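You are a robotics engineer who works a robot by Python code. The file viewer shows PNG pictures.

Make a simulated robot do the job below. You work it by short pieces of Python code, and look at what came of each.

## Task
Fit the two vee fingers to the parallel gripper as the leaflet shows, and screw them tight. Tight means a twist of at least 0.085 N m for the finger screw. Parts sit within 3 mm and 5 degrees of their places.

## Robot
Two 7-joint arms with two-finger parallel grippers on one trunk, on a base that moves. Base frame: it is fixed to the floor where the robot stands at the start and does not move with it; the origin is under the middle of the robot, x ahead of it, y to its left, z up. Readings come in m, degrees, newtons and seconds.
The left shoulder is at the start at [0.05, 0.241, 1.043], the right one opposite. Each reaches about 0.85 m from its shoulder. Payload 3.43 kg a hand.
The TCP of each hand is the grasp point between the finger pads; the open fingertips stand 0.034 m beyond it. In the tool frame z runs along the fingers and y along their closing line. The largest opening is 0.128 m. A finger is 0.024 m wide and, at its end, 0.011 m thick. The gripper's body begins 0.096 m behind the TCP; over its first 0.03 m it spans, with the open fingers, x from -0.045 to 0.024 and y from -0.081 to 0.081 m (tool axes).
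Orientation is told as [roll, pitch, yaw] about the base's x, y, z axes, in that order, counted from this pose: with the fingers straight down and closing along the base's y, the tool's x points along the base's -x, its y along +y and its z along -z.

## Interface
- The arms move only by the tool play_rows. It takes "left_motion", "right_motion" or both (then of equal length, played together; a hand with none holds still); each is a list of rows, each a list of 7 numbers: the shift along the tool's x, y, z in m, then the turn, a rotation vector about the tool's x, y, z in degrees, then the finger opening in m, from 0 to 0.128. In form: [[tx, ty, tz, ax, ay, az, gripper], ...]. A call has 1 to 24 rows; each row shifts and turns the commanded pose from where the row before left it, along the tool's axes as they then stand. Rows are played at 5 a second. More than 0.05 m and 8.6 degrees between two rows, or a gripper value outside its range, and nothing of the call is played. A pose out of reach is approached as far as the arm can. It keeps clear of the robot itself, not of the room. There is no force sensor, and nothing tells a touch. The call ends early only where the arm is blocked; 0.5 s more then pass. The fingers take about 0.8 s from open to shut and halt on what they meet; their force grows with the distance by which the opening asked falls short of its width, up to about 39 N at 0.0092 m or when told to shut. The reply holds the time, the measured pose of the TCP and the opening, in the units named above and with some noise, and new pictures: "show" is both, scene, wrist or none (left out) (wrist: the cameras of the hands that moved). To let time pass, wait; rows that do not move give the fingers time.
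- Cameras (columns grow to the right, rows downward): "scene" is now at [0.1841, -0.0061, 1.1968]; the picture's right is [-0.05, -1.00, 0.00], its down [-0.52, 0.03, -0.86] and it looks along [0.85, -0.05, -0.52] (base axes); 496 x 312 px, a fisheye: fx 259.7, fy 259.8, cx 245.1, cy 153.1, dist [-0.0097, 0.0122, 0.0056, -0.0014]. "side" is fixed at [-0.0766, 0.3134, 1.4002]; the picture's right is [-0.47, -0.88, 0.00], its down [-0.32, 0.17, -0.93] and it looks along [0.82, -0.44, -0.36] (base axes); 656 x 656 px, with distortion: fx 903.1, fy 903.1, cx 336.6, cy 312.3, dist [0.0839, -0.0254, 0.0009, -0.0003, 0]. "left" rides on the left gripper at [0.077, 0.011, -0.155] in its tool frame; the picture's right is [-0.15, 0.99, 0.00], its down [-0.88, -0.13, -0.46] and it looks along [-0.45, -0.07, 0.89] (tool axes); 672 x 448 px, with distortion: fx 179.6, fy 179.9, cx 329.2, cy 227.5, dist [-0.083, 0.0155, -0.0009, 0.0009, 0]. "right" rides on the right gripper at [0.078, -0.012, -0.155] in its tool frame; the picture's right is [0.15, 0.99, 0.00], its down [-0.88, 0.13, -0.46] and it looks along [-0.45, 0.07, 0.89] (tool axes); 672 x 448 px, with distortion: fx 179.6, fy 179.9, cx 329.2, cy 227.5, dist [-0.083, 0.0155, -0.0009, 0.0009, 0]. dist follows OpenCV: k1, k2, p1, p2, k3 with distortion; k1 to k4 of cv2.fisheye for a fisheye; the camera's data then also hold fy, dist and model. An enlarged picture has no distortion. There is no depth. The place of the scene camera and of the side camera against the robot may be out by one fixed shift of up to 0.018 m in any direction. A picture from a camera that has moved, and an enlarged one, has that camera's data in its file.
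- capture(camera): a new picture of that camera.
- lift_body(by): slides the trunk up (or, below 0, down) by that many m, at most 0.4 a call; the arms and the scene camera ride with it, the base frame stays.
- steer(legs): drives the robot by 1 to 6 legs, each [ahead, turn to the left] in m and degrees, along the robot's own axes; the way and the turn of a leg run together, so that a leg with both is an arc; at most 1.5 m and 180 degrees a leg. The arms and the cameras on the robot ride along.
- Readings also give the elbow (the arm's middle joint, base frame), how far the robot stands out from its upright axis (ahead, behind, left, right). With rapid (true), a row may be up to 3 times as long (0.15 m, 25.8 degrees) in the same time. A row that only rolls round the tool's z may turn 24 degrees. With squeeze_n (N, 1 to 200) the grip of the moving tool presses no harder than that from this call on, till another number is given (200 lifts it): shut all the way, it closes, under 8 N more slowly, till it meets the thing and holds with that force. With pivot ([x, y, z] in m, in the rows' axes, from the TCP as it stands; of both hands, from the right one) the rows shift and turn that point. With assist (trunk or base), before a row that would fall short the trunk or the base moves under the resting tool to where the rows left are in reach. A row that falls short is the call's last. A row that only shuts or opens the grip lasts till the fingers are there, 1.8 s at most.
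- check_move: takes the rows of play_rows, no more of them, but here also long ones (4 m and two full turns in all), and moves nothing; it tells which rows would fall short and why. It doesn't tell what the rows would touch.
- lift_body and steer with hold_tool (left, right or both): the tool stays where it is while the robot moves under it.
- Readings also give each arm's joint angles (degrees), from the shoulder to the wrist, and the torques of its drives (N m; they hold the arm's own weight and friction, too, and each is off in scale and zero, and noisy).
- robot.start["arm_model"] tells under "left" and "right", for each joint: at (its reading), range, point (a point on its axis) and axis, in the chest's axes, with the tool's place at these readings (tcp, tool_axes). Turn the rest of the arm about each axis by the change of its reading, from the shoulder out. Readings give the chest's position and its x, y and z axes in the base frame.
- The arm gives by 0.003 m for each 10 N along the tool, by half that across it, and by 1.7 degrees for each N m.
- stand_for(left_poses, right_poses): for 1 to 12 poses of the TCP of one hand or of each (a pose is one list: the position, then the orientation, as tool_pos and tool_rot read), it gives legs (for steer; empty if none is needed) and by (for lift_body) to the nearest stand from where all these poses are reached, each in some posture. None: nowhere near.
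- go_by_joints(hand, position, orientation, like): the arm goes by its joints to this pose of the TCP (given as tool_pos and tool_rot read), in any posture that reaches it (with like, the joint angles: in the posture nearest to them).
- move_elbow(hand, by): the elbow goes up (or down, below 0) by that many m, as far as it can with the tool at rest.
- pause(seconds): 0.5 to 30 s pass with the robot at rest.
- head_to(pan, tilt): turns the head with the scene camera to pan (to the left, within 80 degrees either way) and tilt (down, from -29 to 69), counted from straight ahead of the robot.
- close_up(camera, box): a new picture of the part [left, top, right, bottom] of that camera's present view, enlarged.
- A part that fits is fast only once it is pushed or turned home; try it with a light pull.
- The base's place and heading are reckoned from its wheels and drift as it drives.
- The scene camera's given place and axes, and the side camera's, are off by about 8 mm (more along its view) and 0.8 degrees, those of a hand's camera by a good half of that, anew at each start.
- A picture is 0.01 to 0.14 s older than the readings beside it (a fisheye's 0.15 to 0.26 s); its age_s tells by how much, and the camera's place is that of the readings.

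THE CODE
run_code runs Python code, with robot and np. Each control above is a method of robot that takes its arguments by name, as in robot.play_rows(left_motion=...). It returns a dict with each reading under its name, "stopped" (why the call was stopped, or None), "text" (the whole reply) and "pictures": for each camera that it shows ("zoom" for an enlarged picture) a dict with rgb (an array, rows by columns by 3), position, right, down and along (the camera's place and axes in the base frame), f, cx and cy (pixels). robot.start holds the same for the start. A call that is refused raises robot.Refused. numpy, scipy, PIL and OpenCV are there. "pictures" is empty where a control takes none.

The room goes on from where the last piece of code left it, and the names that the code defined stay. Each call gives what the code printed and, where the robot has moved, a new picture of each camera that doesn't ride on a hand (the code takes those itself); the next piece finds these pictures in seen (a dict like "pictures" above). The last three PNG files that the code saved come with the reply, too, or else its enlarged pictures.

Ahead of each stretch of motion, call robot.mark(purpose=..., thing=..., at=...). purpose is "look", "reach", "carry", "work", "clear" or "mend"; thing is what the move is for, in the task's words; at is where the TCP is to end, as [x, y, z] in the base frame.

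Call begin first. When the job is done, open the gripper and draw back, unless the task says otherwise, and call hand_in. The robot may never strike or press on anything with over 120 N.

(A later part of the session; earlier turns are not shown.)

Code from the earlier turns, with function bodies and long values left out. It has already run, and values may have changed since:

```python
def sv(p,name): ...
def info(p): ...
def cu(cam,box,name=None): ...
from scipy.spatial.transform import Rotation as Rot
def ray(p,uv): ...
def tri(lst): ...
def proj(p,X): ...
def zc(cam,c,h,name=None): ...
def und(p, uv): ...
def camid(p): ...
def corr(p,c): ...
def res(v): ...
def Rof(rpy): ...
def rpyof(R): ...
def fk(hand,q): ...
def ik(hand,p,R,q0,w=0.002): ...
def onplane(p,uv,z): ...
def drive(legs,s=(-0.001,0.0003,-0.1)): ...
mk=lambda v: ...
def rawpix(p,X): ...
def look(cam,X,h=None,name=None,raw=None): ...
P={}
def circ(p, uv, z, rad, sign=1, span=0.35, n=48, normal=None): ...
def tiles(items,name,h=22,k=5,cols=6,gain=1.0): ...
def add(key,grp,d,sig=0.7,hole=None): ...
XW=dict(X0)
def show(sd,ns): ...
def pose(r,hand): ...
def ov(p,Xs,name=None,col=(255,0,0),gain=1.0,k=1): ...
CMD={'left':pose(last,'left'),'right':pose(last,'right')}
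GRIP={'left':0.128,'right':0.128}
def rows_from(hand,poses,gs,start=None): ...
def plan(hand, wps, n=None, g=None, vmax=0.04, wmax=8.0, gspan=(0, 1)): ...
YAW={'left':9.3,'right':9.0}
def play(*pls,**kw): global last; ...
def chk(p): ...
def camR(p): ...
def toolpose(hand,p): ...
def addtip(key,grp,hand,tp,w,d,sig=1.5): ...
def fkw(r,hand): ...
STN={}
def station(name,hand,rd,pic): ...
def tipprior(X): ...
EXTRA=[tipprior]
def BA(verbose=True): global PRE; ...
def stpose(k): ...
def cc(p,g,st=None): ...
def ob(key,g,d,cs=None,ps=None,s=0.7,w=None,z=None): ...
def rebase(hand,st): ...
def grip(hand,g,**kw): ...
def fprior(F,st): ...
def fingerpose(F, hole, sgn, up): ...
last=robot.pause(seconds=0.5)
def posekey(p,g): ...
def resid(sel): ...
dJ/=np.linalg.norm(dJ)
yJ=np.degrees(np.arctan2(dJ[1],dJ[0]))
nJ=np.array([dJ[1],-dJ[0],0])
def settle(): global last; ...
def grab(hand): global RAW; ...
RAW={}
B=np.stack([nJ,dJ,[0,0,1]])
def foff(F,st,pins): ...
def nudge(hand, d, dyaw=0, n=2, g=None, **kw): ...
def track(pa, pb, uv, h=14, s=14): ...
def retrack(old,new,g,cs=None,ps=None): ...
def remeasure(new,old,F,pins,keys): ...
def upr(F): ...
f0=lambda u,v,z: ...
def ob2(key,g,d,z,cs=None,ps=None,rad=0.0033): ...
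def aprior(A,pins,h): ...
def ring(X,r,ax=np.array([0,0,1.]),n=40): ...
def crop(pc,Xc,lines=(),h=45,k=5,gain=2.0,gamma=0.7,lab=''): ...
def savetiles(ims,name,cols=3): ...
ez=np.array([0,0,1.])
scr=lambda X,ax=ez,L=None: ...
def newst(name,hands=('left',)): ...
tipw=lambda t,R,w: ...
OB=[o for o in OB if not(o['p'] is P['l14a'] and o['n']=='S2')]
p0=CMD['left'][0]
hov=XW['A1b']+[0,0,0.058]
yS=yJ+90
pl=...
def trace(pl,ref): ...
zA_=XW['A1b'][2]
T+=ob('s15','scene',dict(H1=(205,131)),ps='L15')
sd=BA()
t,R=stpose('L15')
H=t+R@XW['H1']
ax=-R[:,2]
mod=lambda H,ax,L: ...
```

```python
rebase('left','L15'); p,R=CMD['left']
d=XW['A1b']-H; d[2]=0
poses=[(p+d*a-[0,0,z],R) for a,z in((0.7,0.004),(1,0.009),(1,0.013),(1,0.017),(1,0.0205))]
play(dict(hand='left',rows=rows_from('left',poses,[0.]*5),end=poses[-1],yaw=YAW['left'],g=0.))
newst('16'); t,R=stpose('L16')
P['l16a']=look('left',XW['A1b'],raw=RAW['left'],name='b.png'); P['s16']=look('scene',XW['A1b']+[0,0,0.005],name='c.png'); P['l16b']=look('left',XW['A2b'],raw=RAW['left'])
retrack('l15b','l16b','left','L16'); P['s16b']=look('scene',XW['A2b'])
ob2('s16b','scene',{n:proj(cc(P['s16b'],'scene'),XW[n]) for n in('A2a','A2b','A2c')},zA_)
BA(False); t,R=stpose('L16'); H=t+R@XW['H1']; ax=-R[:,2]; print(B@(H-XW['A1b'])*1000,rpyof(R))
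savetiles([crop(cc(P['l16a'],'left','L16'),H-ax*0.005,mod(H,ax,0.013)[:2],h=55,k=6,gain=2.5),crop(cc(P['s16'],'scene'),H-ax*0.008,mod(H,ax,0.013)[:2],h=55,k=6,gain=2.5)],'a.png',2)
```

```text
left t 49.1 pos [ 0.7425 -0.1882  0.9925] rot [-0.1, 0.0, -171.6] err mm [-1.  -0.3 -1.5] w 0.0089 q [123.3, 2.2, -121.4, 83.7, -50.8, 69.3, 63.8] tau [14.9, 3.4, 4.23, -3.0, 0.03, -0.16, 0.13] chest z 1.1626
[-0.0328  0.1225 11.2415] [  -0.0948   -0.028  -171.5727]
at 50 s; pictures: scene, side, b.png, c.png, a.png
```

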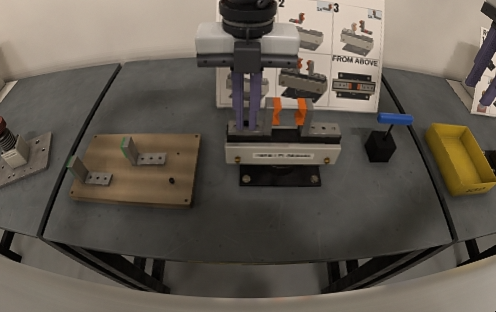

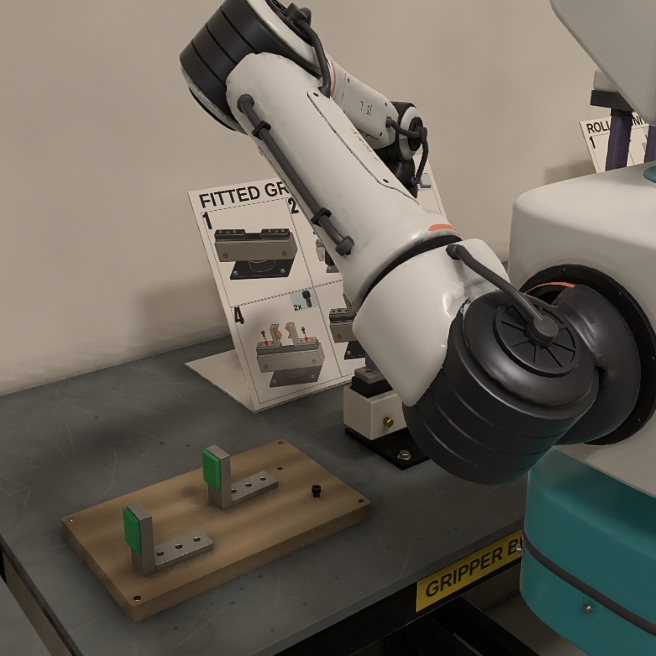

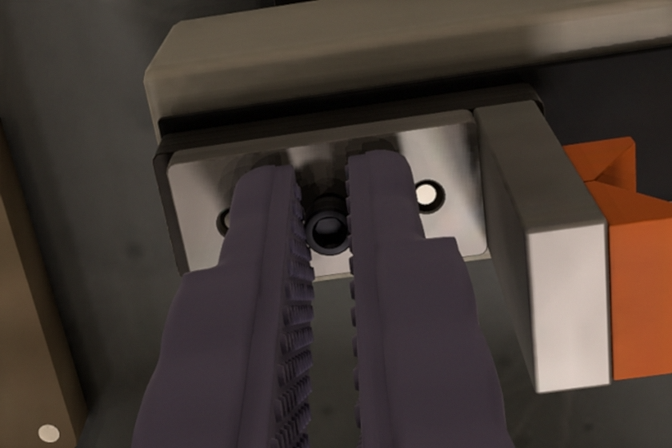

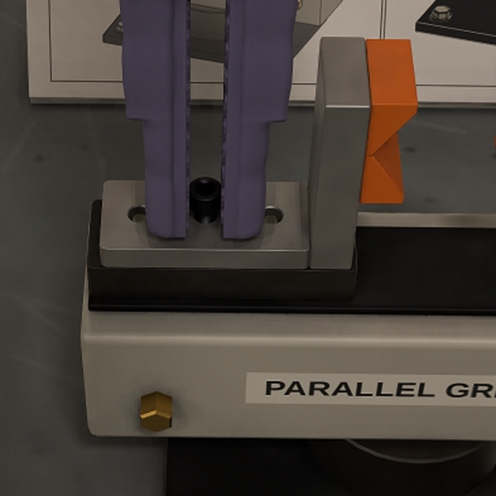

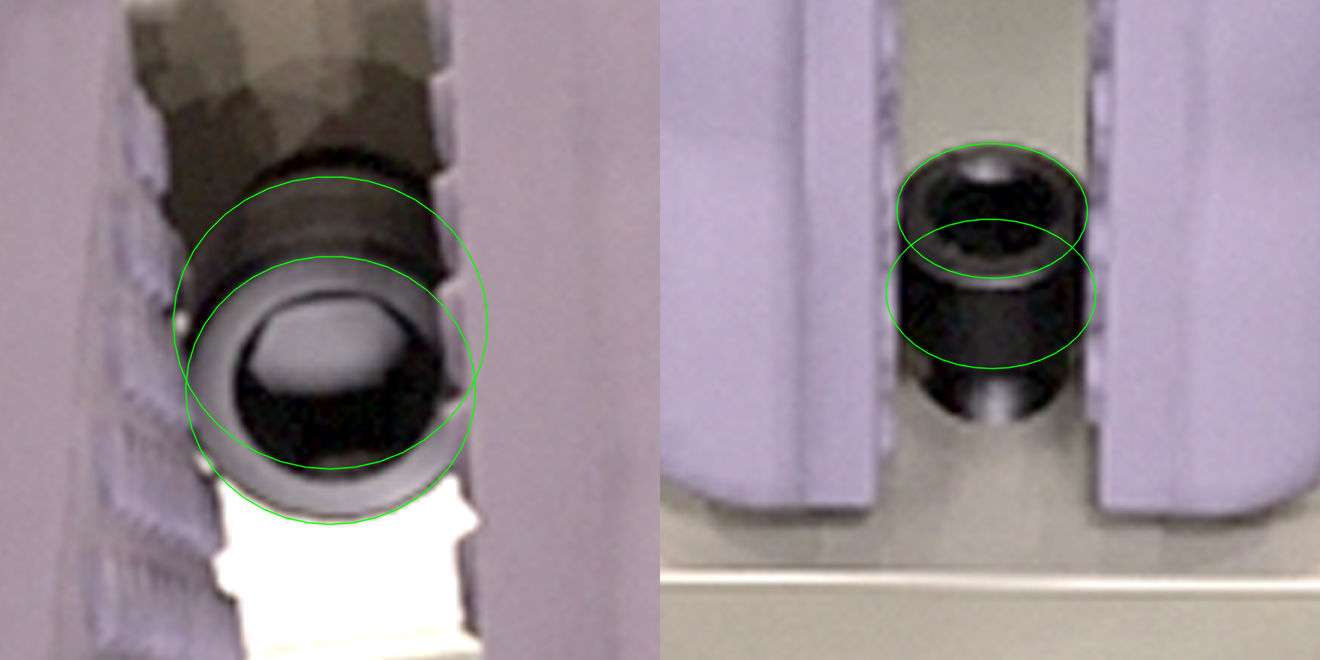

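```python
def roll_rows(total,g,step=24):
    # total: degrees about the tool's z (positive = clockwise seen from above)
    n=int(np.ceil(abs(total)/step))+1
    while True:
        w=np.ones(n); w[0]=w[-1]=0.5; a=w/w.sum()*total
        if np.abs(a).max()<=step: break
        n+=1
    return [[0,0,0,0,0,float(x),g] for x in a]
def mkplan(hand,rows):
    p,R=CMD[hand]; y=YAW[hand]
    for r_ in rows:
        p=p+R@np.array(r_[:3]); R2=R@Rot.from_rotvec(r_[3:6],degrees=True).as_matrix(); y+=(rpyof(R2)[2]-rpyof(R)[2]+180)%360-180; R=R2
    return dict(hand=hand,rows=[[float(x) for x in r_] for r_ in rows],end=(p,R),yaw=y,g=rows[-1][6])
rebase('left','L16')
robot.mark(purpose='work',thing='first finger screw',at=[float(x) for x in CMD['left'][0]-[0,0,0.0015]])
pl=mkplan('left',[[0,0,0.0015,0,0,0,0]]+roll_rows(180,0.,20)); print(chk(pl))
play(pl); newst('17'); t,R=stpose('L17')
P['l17a']=look('left',XW['A1b'],raw=RAW['left'],name='b.png'); P['s17']=look('scene',XW['A1b']+[0,0,0.005],name='c.png')
```

```text
every row is in reach
left t 52.1 pos [ 0.7445 -0.1881  0.9939] rot [0.2, 0.0, 8.8] err mm [ 1.1 -0.5  1.8] w 0.0089 q [107.1, 8.1, -100.0, 83.5, -72.4, 85.0, -107.3] tau [14.13, 0.23, 5.89, -1.91, 0.02, -0.71, 0.03] chest z 1.1628
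at 53 s; pictures: scene, side, b.png, c.png
```

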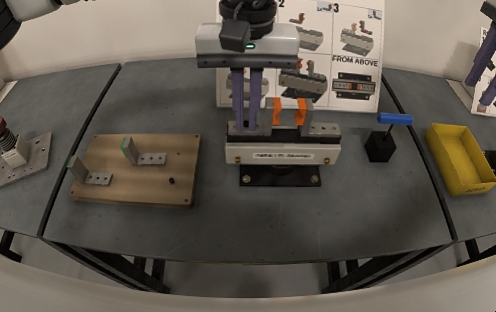

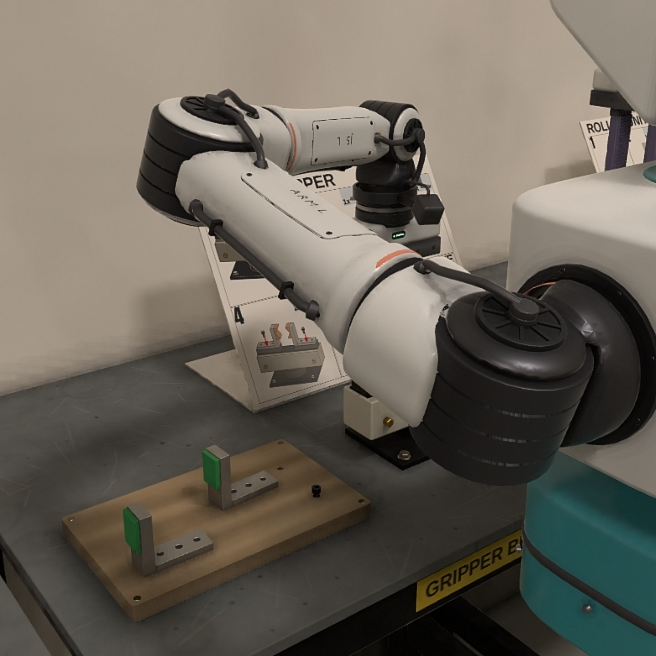

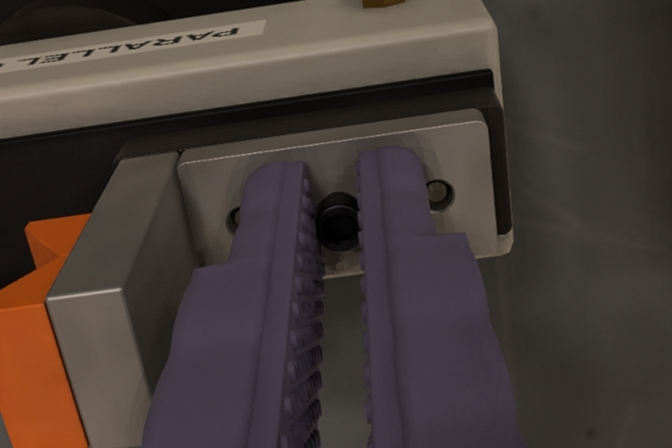

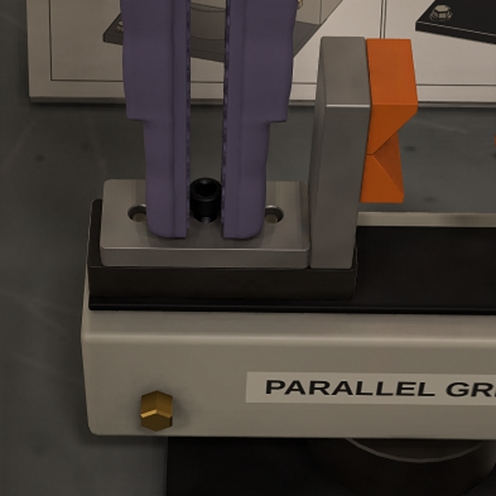

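```python
p0=CMD['left'][0]
robot.mark(purpose='clear',thing='first finger screw',at=[float(x) for x in p0+[0,0,0.025]])
grip('left',0.016)
hov=XW['S1']+[0,0,0.034+0.018]
robot.mark(purpose='reach',thing='second finger screw',at=[float(x) for x in XW['S1']+[0,0,0.028]])
y0=YAW['left']; print(y0)
pl=plan('left',[(p0+[0,0,0.012],y0),(p0+[0,0,0.026],y0),(p0+dJ*0.03-nJ*0.012+[0,0,0.032],y0+15),(np.r_[(hov*0.75+p0*0.25)[:2],1.0],y0+60),(hov,yJ)],vmax=0.025,g=0.022,gspan=(0.4,0.7)); print(len(pl['rows']),chk(pl)); trace(pl,XW['A1b']+[0,0,0.034])
play(pl); newst('18')
P['l18a']=look('left',XW['S1']+nJ*0.0,raw=RAW['left'],name='a.png'); P['side18']=look('side',(XW['S2']+XW['S1'])/2+[0,0,0.01],name='b.png')
P['s18']=look('scene',XW['A1b']+[0,0,0.005],name='c.png')
```

```text
left t 53.3 pos [ 0.7441 -0.1899  0.9922] rot [0.0, -0.2, 8.5] err mm [ 0.7 -2.3  0.1] w 0.0161 q [107.0, 8.2, -100.0, 83.7, -72.5, 84.7, -107.4] tau [15.02, 2.41, 5.81, -1.68, -0.06, -0.04, 0.11] chest z 1.1627
8.427341639617538
17 every row is in reach
[-0. -0.  8.] 8 [-0. -0. 26.] 8 [-3.  7. 31.] 12 [-10.  24.  33.] 20 [-15.  36.  33.] 27 [-20.  48.  31.] 33 [-25.  59.  29.] 40 [-30.  69.  26.] 46 [-35.  80.  22.] 52 [-39.  89.  17.] 59 [-43.  98.  12.] 65 [-47. 107.   5.] 72 [-51. 115.  -6.] 78 [-54. 122. -21.] 84 [-57. 129. -38.] 91 [-59. 135. -54.] 96 [-60. 137. -61.] 98 
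left t 57.2 pos [ 0.6621 -0.0613  0.9305] rot [0.0, 0.2, 98.7] err mm [-2.2 -0.4  0. ] w 0.022 q [114.4, 32.3, -117.5, 114.8, -76.3, 69.2, -15.4] tau [12.83, -0.07, 5.41, -1.76, 0.04, -0.03, 0.13] chest z 1.1629
at 58 s; pictures: scene, side, a.png, b.png, c.png
```

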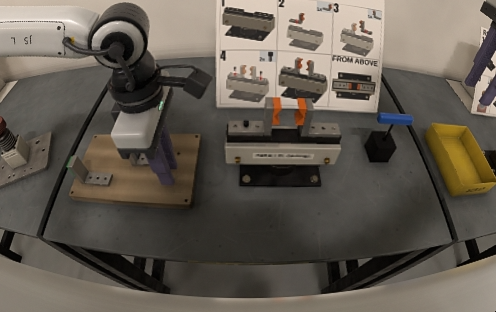

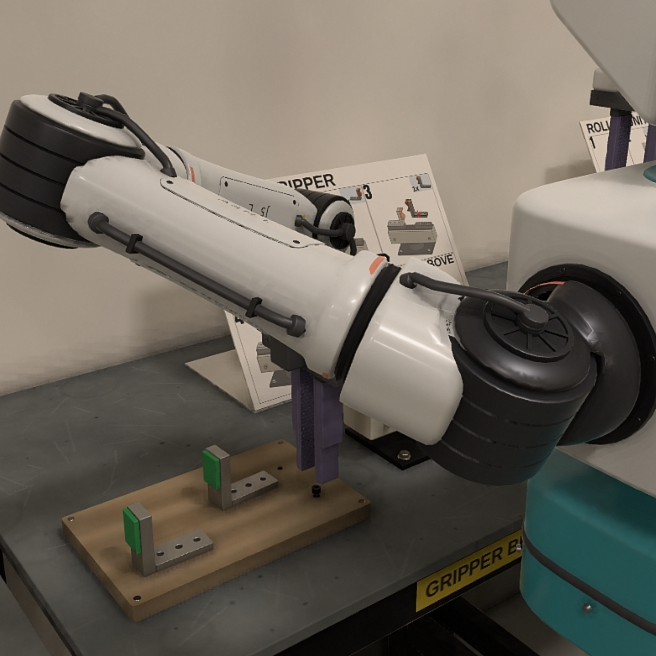

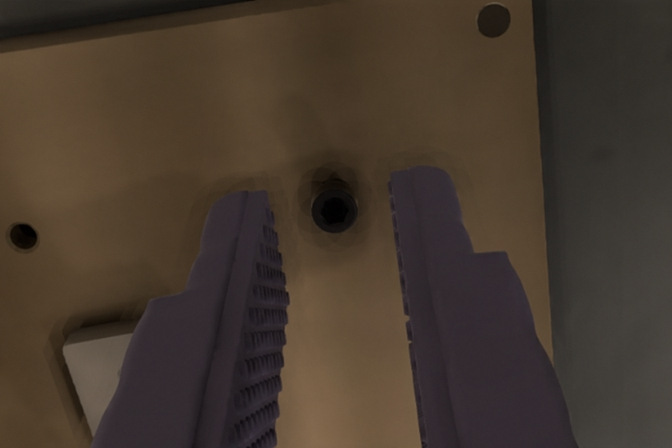

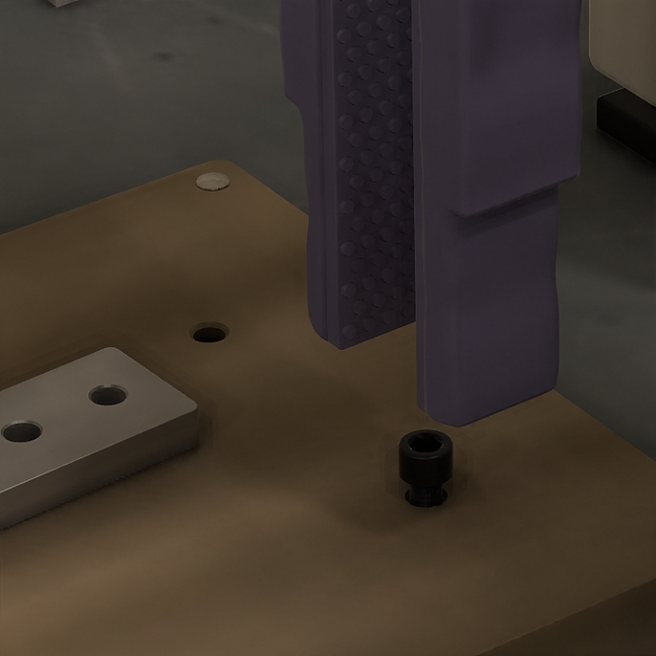

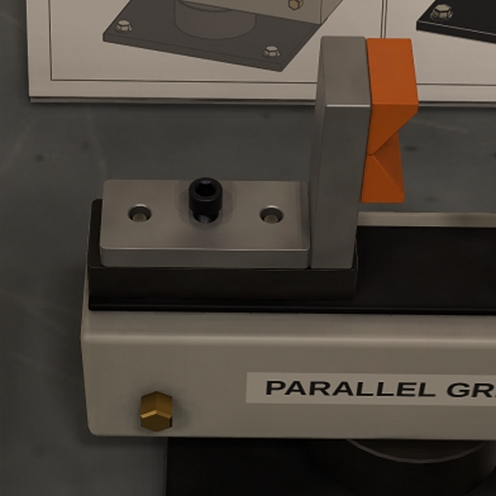

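```python
del STN['L17']
T=ob('l18a','left',dict(S1=(334.3,210.5),rivNR=(493.5,20)),cs='L18')
T+=ob('side18','side',dict(ltip_mm=(341,350)),ps='L18',w=0.022)
T+=ob('side18','side',dict(S1=(426,441.5),rivFR=(212.5,181)))
sd=BA(False); resid(lambda o:o['cs']=='L18' or o['p'] is P['side18'])
rebase('left','L18'); p,R=CMD['left']; print((XW['S1']-p)@R)
nudge('left',XW['S1']-R@np.array([0,0,0.027])-p,n=3,g=0.018)
newst('19')
P['l19a']=look('left',XW['S1'],raw=RAW['left'],name='b.png'); P['side19']=look('side',(XW['S2']+XW['S1'])/2+[0,0,0.01],name='c.png')
t,R=stpose('L19'); print((XW['S1']-t)@R)
savetiles([crop(cc(P['l19a'],'left','L19'),XW['S1'],scr(XW['S1'])+tipw(t,R,0.018),h=110,k=3),crop(cc(P['side19'],'side'),XW['S1']-ez*0.004,scr(XW['S1'],L=0.011)+tipw(t,R,0.018),h=110,k=3)],'a.png',2)
```

```text
left L18 S1 [ 0.3 -0.5] | left L18 rivNR [0.1 0.4] | side None ltip_mm [2.1 0. ] | side None S1 [ 0.4 -0.6] | side None rivFR [ 0.1 -0.2] | 
[-0.0009 -0.0007  0.0512]
left t 58.7 pos [ 0.6638 -0.0614  0.9065] rot [-0.2, 0.1, 98.6] err mm [-0.3 -0.6  1. ] w 0.0179 q [111.6, 31.7, -119.1, 114.6, -79.6, 66.9, -14.5] tau [13.61, 0.43, 5.08, -1.07, -0.05, -0.06, 0.1] chest z 1.1629
[ 0.0006 -0.      0.0274]
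at 59 s; pictures: scene, side, b.png, c.png, a.png
```

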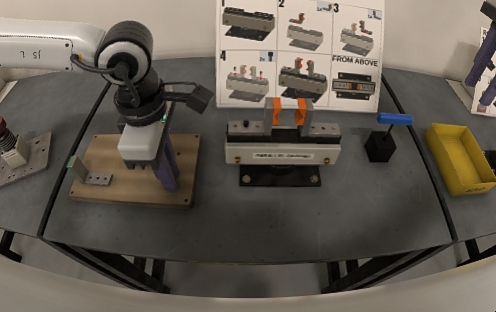

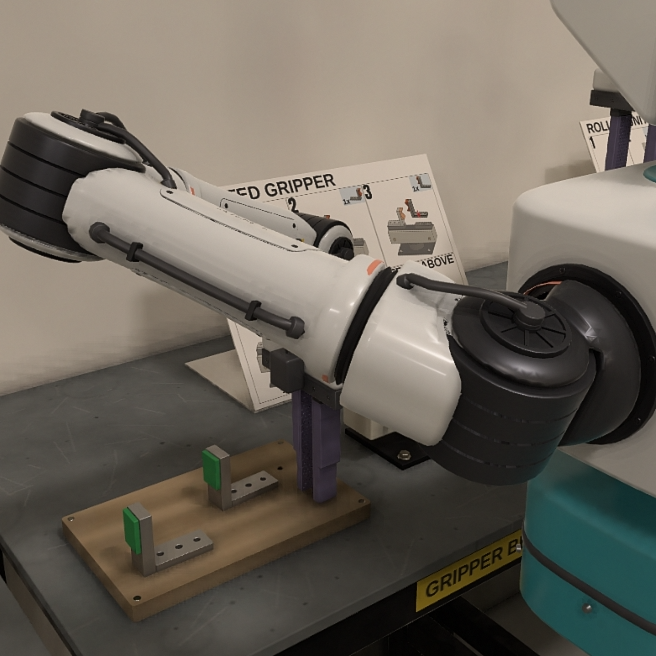

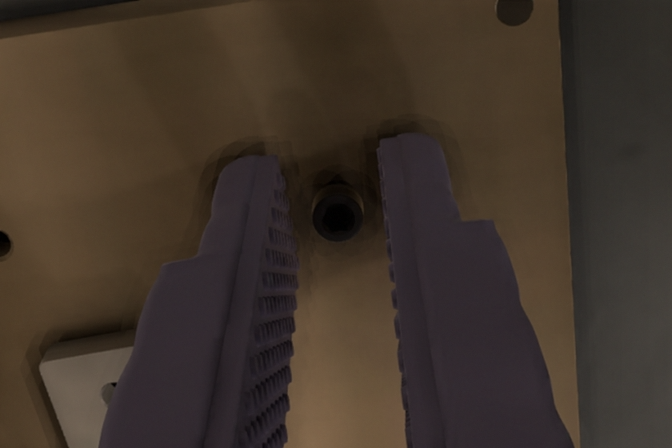

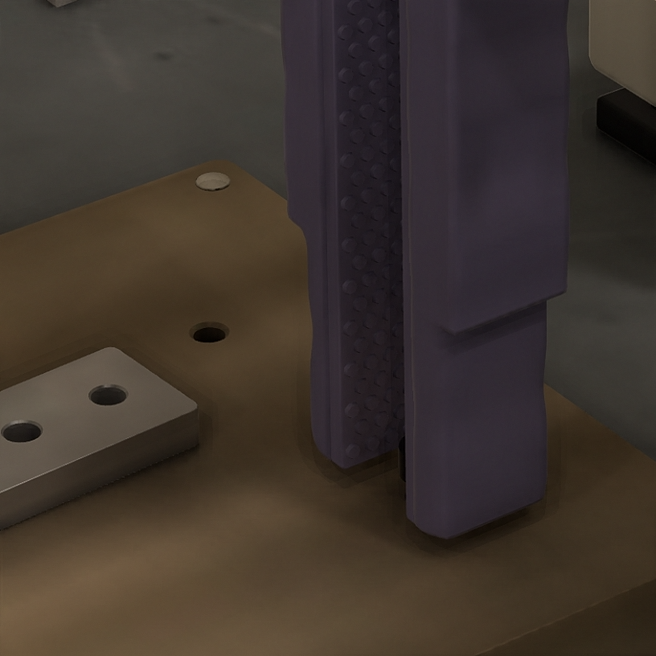

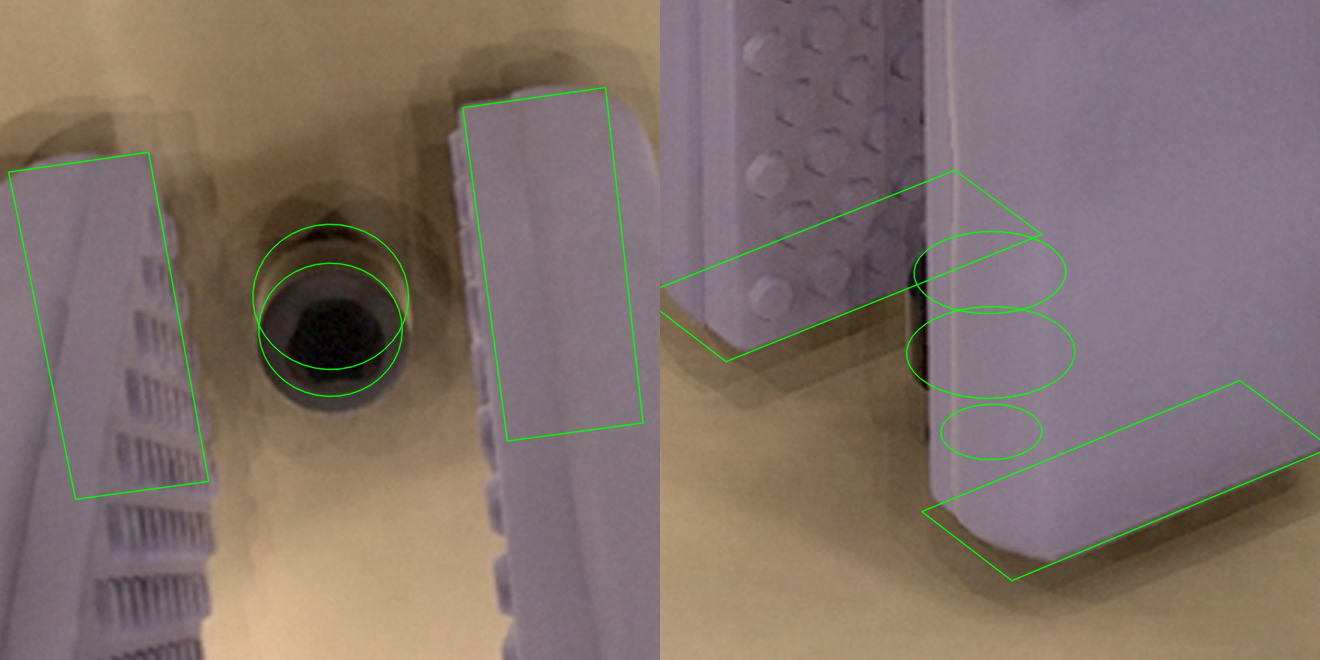

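```python
ob('l19a','left',dict(S1=proj(cc(P['l19a'],'left','L19'),XW['S1'])+[1.5,2.8]),cs='L19'); ob('side19','side',dict(ltip_mm=(345,469)),ps='L19',w=0.018)
BA(False); t,R=stpose('L19'); XW['H2']=(XW['S1']-t)@R; print(XW['H2'])
grip('left',0.0,squeeze_n=22)
rebase('left','L19'); p0=CMD['left'][0]; y0=YAW['left']
hov=XW['A2b']+[0,0,0.056]
robot.mark(purpose='carry',thing='second finger screw',at=[float(x) for x in XW['A2b']+[0,0,0.038]])
f0=lambda u,v,z: hov+nJ*u+dJ*v+[0,0,z]
pl=plan('left',[(p0+[0,0,0.012],y0),(p0+[0,0,0.032],y0),(p0-dJ*0.03+[0,0,0.095],y0+15),(f0(-0.062,0.16,0.014),y0+42),(f0(-0.058,0.04,0.014),yS-12),(f0(-0.036,0.0,0.012),yS),(f0(-0.008,0,0.007),yS),(hov,yS)],vmax=0.032); print(len(pl['rows']),chk(pl)); trace(pl,hov)
```

```text
[-0.0001  0.0001  0.0276]
left t 60.2 pos [ 0.6638 -0.0612  0.9068] rot [-0.2, 0.1, 98.6] err mm [-0.3 -0.4  1.3] w 0.0092 q [111.7, 31.8, -119.1, 114.7, -79.6, 67.0, -14.5] tau [13.35, 0.2, 5.39, -1.35, -0.02, -0.02, 0.05] chest z 1.1629
18 left hand would fall short: row 17 (row 17: the arm would meet the robot's body; short by 0.009 m and 0.0 degrees; the last pose is in reach with the trunk moved by 0.05 m; with assist the robot looks for a place from which the rows are in reach)
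[-60. 273. -98.] 99 [-60. 273. -75.] 99 [-60. 266. -47.] 102 [-60. 252. -22.] 109 [-60. 236.  -8.] 116 [-61. 218.   2.] 123 [-61. 196.   9.] 130 [-62. 174.  13.] 136 [-62. 152.  14.] 143 [-62. 130.  14.] 150 [-63. 107.  14.] 157 [-62.  84.  14.] 163 [-61.  61.  14.] 170 [-58.  39.  14.] 177 [-49.  12.  13.] -175 [-30.  -0.  11.] -172 [-7. -0.  7.] -172 [-0. -0. -0.] -172
at 60 s; pictures: scene, side
```

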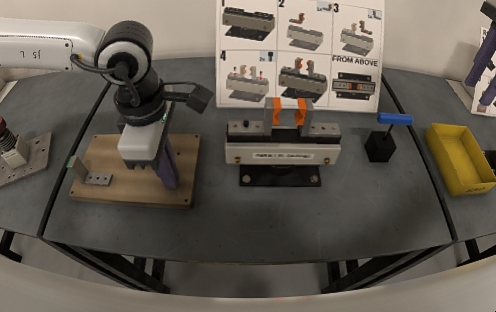

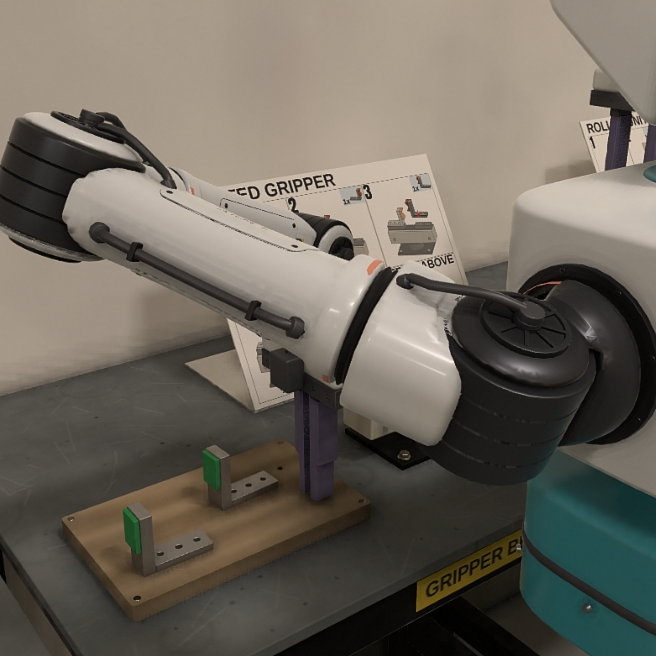

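```python
def longrows(hand,wps):
    return rows_from(hand,[(p,Rof([0,0,y])) for p,y in wps],[GRIP[hand]]*len(wps))
for ye in (98.4,120,145,165,188.4):
    w=[(p0+[0,0,0.03],y0),(p0-dJ*0.03+[0,0,0.095],y0),(f0(-0.062,0.16,0.014),(y0+ye)/2),(f0(-0.058,0.0,0.014),ye),(f0(0,0,0.007),ye),(f0(0,0,-0.02),ye),(f0(0,0,-0.02),ye-90),(f0(0,0,-0.02),ye-170)]
    print(ye,robot.check_move(left_motion=longrows('left',w))['text'])
print(last['trunk travel left (down, up)'])
```

```text
98.4 left hand would fall short: row 5, 6, 7, 8 (row 5: the arm would meet the robot's body; short by 0.018 m and 0.0 degrees; the last pose is in reach with the trunk moved by 0.05 m; with assist the robot looks for a place from which the rows are in reach)
120 left hand would fall short: row 5, 6, 7, 8 (row 5: the arm would meet the robot's body; short by 0.018 m and 0.0 degrees; the last pose is in reach with the trunk moved by 0.05 m; with assist the robot looks for a place from which the rows are in reach)
145 left hand would fall short: row 5, 6, 7, 8 (row 5: the arm would meet the robot's body; short by 0.02 m and 0.0 degrees; the last pose is in reach with the trunk moved by 0.05 m; with assist the robot looks for a place from which the rows are in reach)
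165 left hand would fall short: row 5, 6, 7, 8 (row 5: the arm would meet the robot's body; short by 0.019 m and 0.0 degrees; the last pose is in reach with the trunk moved by 0.05 m; with assist the robot looks for a place from which the rows are in reach)
188.4 left hand would fall short: row 5, 6, 7, 8 (row 5: the arm would meet the robot's body; short by 0.01 m and 0.0 degrees; the last pose is in reach with the trunk moved by 0.05 m; with assist the robot looks for a place from which the rows are in reach)
[-0.334, 0.067]
at 60 s; pictures: scene, side
```

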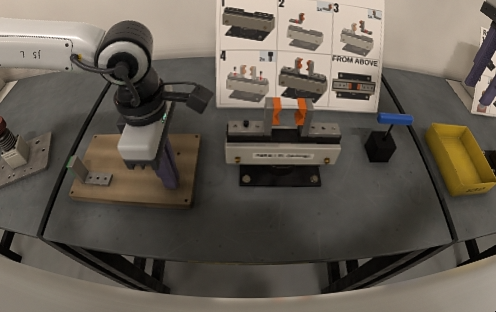

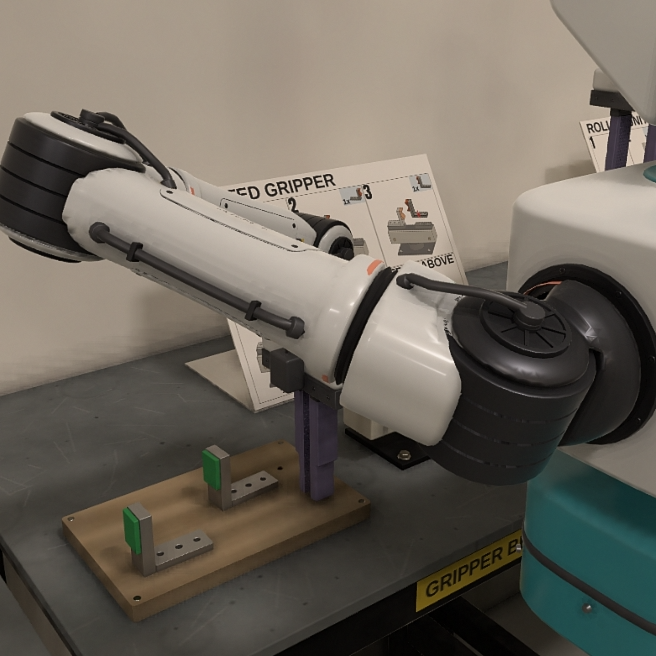

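```python
for dz in(0.04,0.05,0.06):
    ye=188.4; D=np.array([0,0,-dz])
    w=[(p0+[0,0,0.03],y0),(p0-dJ*0.03+[0,0,0.095]+D,y0),(f0(-0.062,0.16,0.014)+D,(y0+ye)/2),(f0(-0.058,0.0,0.014)+D,ye),(f0(0,0,0.007)+D,ye),(f0(0,0,-0.02)+D,ye),(f0(0,0,-0.02)+D,ye-90),(f0(0,0,-0.02)+D,ye-180),(f0(0,0,0.015)+D,ye-180),(f0(-0.06,0,0.015)+D,ye-180)]
    print(dz,robot.check_move(left_motion=longrows('left',w))['text'])
```

```text
0.04 left hand would fall short: row 9 (row 9: the arm would meet the robot's body; short by 0.007 m and 0.0 degrees; another posture of the arm reaches the last pose; with assist the robot looks for a place from which the rows are in reach)
0.05 every row is in reach
0.06 every row is in reach
at 60 s; pictures: scene, side
```

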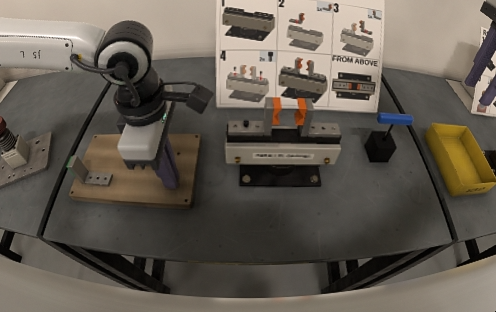

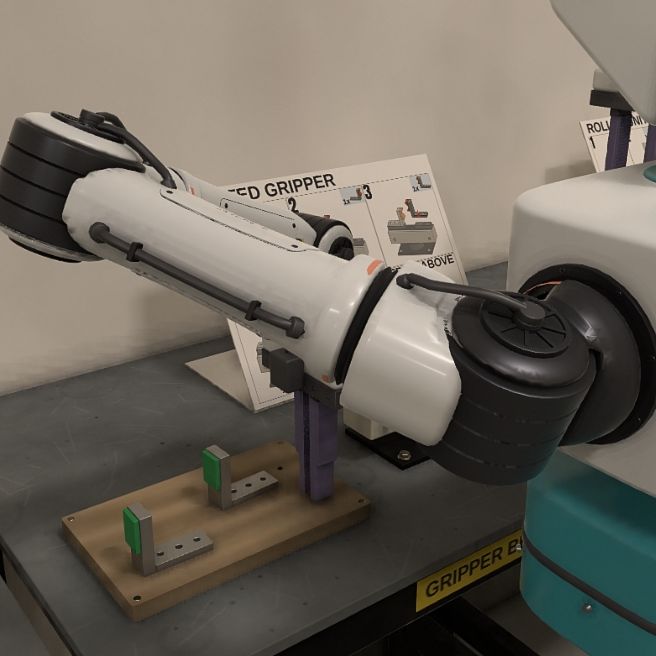

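```python
last=robot.lift_body(by=0.06); print(last['text'])
for h in CMD: CMD[h]=(CMD[h][0]+[0,0,0.06],CMD[h][1])
p0=CMD['left'][0]
pl=plan('left',[(p0-dJ*0.03+[0,0,0.038],y0+15),(f0(-0.062,0.16,0.012),y0+42),(f0(-0.058,0.04,0.012),yS-12),(f0(-0.036,0.0,0.010),yS),(f0(-0.008,0,0.006),yS),(hov,yS)],vmax=0.032); c=chk(pl); print(len(pl['rows']),c); trace(pl,hov)
if c.startswith('every'):
    play(pl); newst('20',('left','right'))
    P['l20a']=look('left',XW['A2b'],raw=RAW['left'],name='a.png'); P['s20']=look('scene',XW['A2b']+[0,0,0.005],name='b.png'); P['s20b']=look('scene',XW['A1b'],name='c.png')
    P['l20b']=look('left',XW['A1b'],raw=RAW['left'])
```

```text
time_s: 61.5
left_tool_pos: [0.6649, -0.0616, 0.9658]
left_tool_rot: [-0.2, 0.1, 98.6]
left_gripper_width: 0.0092
left_joint angles: [112.3, 31.5, -119.8, 114.7, -79.1, 66.4, -14.6]
left_joint torques: [13.9, 0.74, 5.59, -1.24, 0.09, 0.05, 0.03]
left_elbow: [0.5366, 0.1841, 1.3181]
right_tool_pos: [0.7846, -0.5951, 1.1794]
right_tool_rot: [0.1, 0.1, -81.3]
right_gripper_width: 0.0396
right_joint angles: [146.5, 62.6, -130.4, 89.8, -66.9, 101.8, -68.6]
right_joint torques: [6.49, -8.59, 6.61, -1.87, 0.11, 0.1, -0.03]
right_elbow: [0.5238, -0.7268, 1.346]
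trunk travel left (down, up): [-0.394, 0.007]
robot x, y, heading: [0.296, -0.2482, 9.3]
stands out: [0.492, 0.28, 0.457, 0.576]
chest position: [0.2962, -0.2465, 1.2231]
chest axes: [[0.9873, 0.1591, -0.0003], [-0.1591, 0.9873, 0.0001], [0.0003, 0.0, 1.0]]
head pan, tilt: [-0.1, 52.0]
16 every row is in reach
[-60. 269. -40.] 101 [-60. 258. -23.] 107 [-60. 242.  -9.] 114 [-61. 224.  -1.] 121 [-61. 203.   6.] 128 [-62. 180.  11.] 134 [-62. 157.  12.] 141 [-62. 135.  12.] 148 [-63. 112.  12.] 155 [-62.  88.  12.] 162 [-61.  65.  12.] 169 [-58.  42.  12.] 176 [-50.  14.  11.] -176 [-32.  -0.  10.] -172 [-8. -0.  6.] -172 [-0. -0.  0.] -172 
left t 65.9 pos [ 0.7637 -0.3222  1.0129] rot [-0.2, -0.4, -171.8] err mm [ 0.1 -0.3 -0.2] w 0.0092 q [95.0, -17.6, -92.7, 54.1, -83.3, 89.6, 70.6] tau [16.11, 1.87, 4.84, -0.68, -0.17, -0.12, 0.1] chest z 1.2257
at 66 s; pictures: scene, side, a.png, b.png, c.png
```

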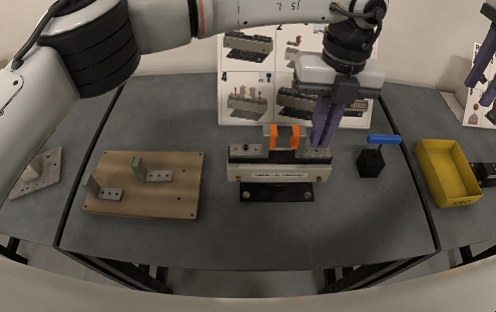

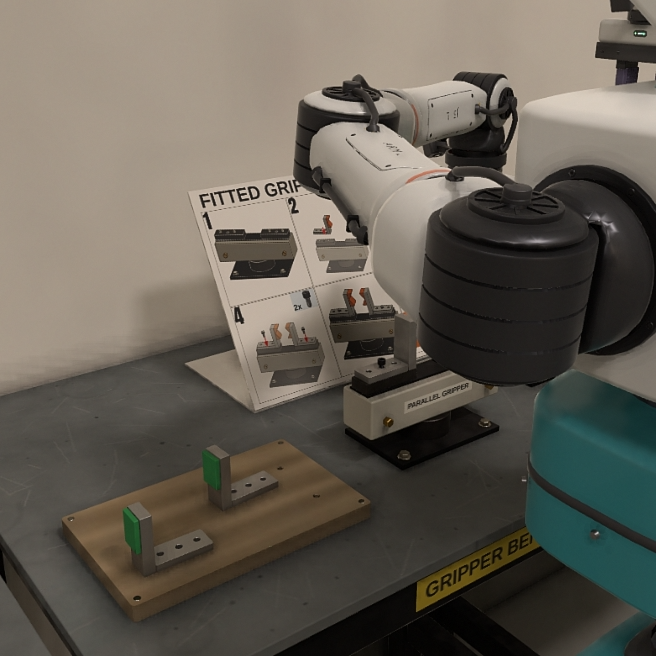

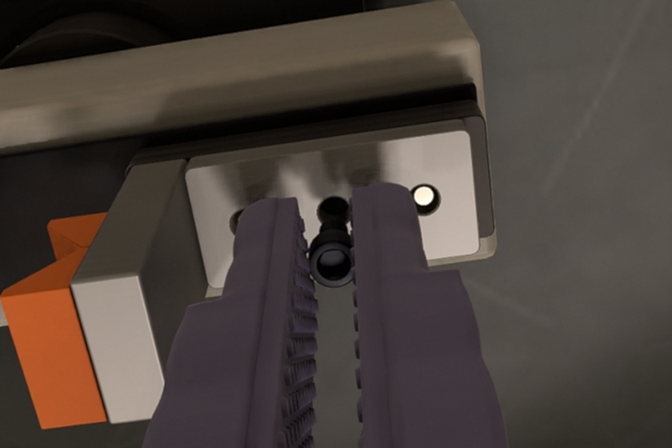

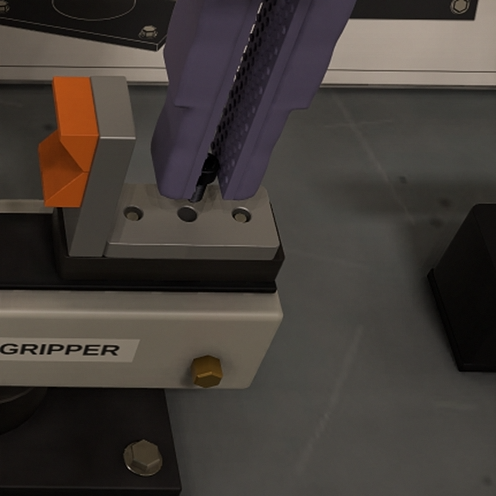

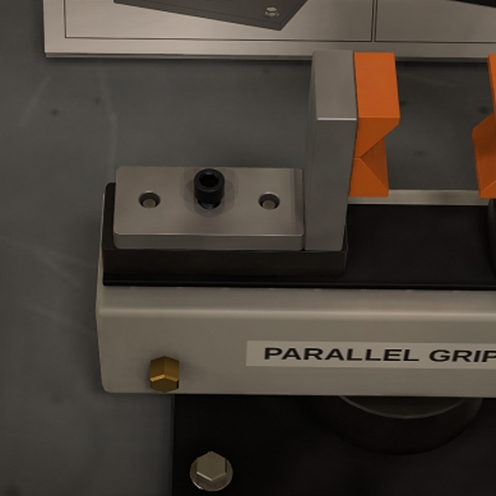

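```python
zA_=XW['A2b'][2]
T=ob2('l20a','left',dict(A2b=(334,211),A2c=(425,199)),zA_,cs='L20')
T+=ob2('s20','scene',dict(A2a=(133,213),A2b=(187,214),A2c=(241,214.5)),zA_)
T+=ob2('s20b','scene',dict(A1c=(149,199),A1a=(269,200.5)),zA_)
T+=ob('s20','scene',dict(boltNR=(144,453)))+ob('s20b','scene',dict(boltNL=(211,464)))
T+=ob('l20a','left',dict(H2=(331.7,264.5)),cs='L20',ps='L20')
h2=XW['H2'].copy(); EXTRA.append(lambda X:(X['H2'][2]-h2[2])/0.0004)
P['side20']=look('side',XW['A1b']+[0,0,0.005],name='c.png')
tiles(T,'b.png',h=26,k=4,gain=2.0,cols=5)
sd=BA(); resid(lambda o:o['cs']=='L20' or o['p'] is P['s20'] or o['p'] is P['s20b']); show(sd,['H2']); t,R=stpose('L20')
H=t+R@XW['H2']; ax=-R[:,2]; print(B@(H-XW['A2b'])*1000,rpyof(R))
mod=lambda H,ax,L=0.0115:[ring(H,0.0044,ax),ring(H-ax*0.0055,0.0047,ax),ring(H-ax*(0.006+L),0.0028,ax),ring(H-ax*(0.006+L+0.0025),0.001,ax)]
savetiles([crop(cc(P['l20a'],'left','L20'),H-ax*0.01,mod(H,ax),h=55,k=6,gain=2.5),crop(cc(P['s20'],'scene'),H-ax*0.012,mod(H,ax),h=55,k=6,gain=2.5)],'a.png',2)
```

```text
cost 123.7 n 323 it 3
side [ 1.72  3.93 -1.7 ] [-0.08  0.1   0.04] +- [1.95 1.39 0.93] [0.07 0.13 0.07]
scene [ 9.84 19.04 -8.46] [ 0.53  0.2  -0.2 ] +- [0.58 0.86 0.63] [0.09 0.06 0.05]
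left [-0.69  1.13 -0.76] [-0.51  0.1   0.08] +- [0.27 0.32 0.54] [0.05 0.06 0.06]
right [-3.7  -1.56 -2.92] [ 0.01  0.38 -0.19] +- [0.42 0.46 0.78] [0.08 0.08 0.09]
L18 [ 0.39 -0.32  0.02] [-0.01 -0.02  0.02]
L19 [ 0.18 -0.55  0.1 ] [-0.01 -0.   -0.  ]
L20 [ 0.11 -0.06 -0.13] [-0.01 -0.   -0.01]
R20 [0. 0. 0.] [0. 0. 0.]
bad [('scene0', None, 'pR2', 3.3), ('left', 'L4', 'boltNR', 3.0)]
left L20 A2b [-0.2  0.3] | left L20 A2c [ 0.2 -0.2] | scene None A2a [-0.   0.1] | scene None A2b [ 0.1 -0. ] | scene None A2c [0.1 0.1] | scene None A1c [0.1 0.1] | scene None A1a [0.1 0.1] | scene None boltNR [-0.4 -0.2] | scene None boltNL [-0.2 -1.2] | left L20 H2 [-0.  0.] | 
H2 [-0.5 -0.3 27.6] [0.33 0.18 0.4 ]
[-0.0184  0.5306 28.1615] [  -0.0378   -0.1523 -171.8077]
at 66 s; pictures: c.png, b.png, a.png
```

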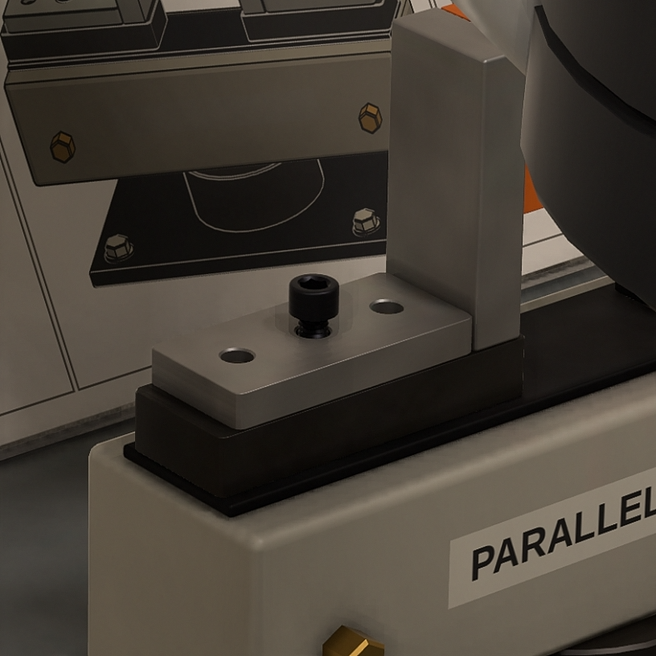

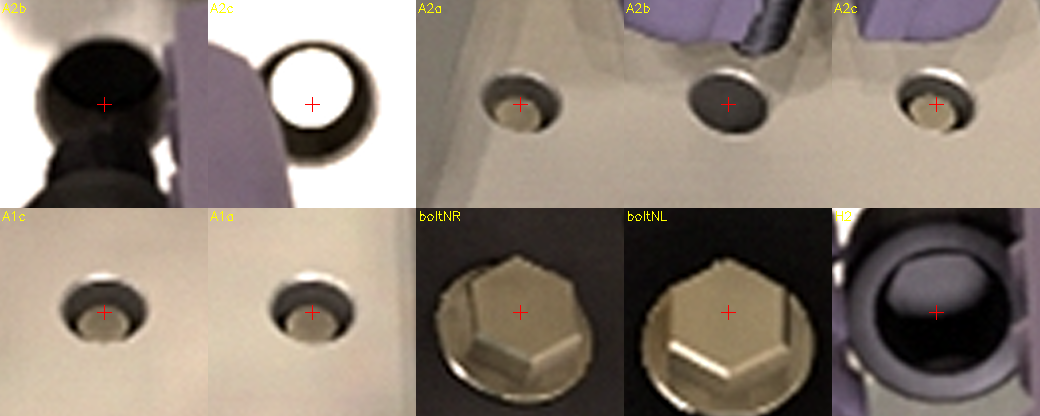

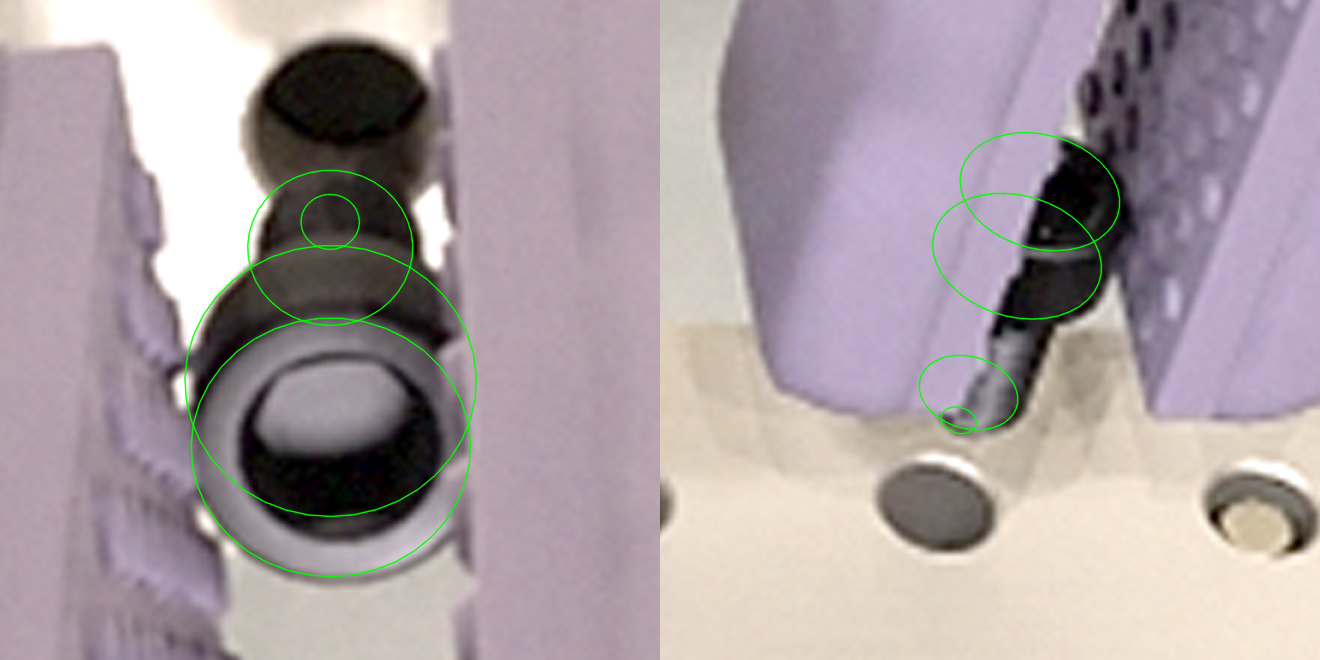

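```python
for o in OB:
    if o['n']=='H2': o['uv']=o['uv']+[1.4,0]
XW['K1']=XW['A1b']+[0,0,0.0107]
ob('side20','side',dict(K1=(314.3,284.3))); ob('s20b','scene',dict(K1=(209.2,178.5))); ob2('side20','side',dict(A1c=(236.5,355.5),A1a=(386.5,307)),XW['A1b'][2])
BA(False); resid(lambda o:o['n']=='K1' or o['p'] is P['side20']); print('left screw top',B@(XW['K1']-XW['A1b'])*1000)
rebase('left','L20'); p,R=CMD['left']; H=p+R@XW['H2']
d=XW['A2b']-H; print(B@d*1000); d[2]=0
poses=[(p+d*a-[0,0,z],R) for a,z in((0.8,0.004),(1,0.008),(1,0.012),(1,0.015),(1,0.0178))]
play(dict(hand='left',rows=rows_from('left',poses,[0.]*5),end=poses[-1],yaw=YAW['left'],g=0.))
newst('21')
P['l21a']=look('left',XW['A2b'],raw=RAW['left'],name='b.png'); P['s21']=look('scene',XW['A2b']+[0,0,0.005],name='c.png')
ob2('l21a','left',dict(A2c=proj(cc(P['l21a'],'left','L21'),XW['A2c'])),zA_,cs='L21'); ob('s21','scene',dict(boltNR=track(P['s20'],(P['s21'],np.array([144,453])),(144,453))[0]))
BA(False); t,R=stpose('L21'); H=t+R@XW['H2']; ax=-R[:,2]; print(B@(H-XW['A2b'])*1000,rpyof(R))
savetiles([crop(cc(P['l21a'],'left','L21'),H-ax*0.005,mod(H,ax)[:2],h=55,k=6,gain=2.5),crop(cc(P['s21'],'scene'),H-ax*0.008,mod(H,ax)[:2],h=55,k=6,gain=2.5)],'a.png',2)
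```

```text
side None K1 [0.5 0.2] | scene None K1 [-0.3 -0.9] | side None A1c [ 0.  -0.2] | side None A1a [-0.  -0.3] | 
left screw top [ 0.1561 -0.1708 10.1612]
[  0.0629  -0.269  -28.1483]
left t 67.5 pos [ 0.7644 -0.3222  0.9959] rot [0.0, -0.1, -171.8] err mm [ 0.3 -0.4  0.7] w 0.0092 q [93.4, -17.7, -94.0, 54.2, -84.3, 88.0, 70.8] tau [14.32, 0.08, 4.22, -1.22, -0.21, -0.56, 0.01] chest z 1.2257
[ 0.081  -0.0679 10.7202] [  -0.1282   -0.1619 -171.8099]
at 68 s; pictures: scene, side, b.png, c.png, a.png
```

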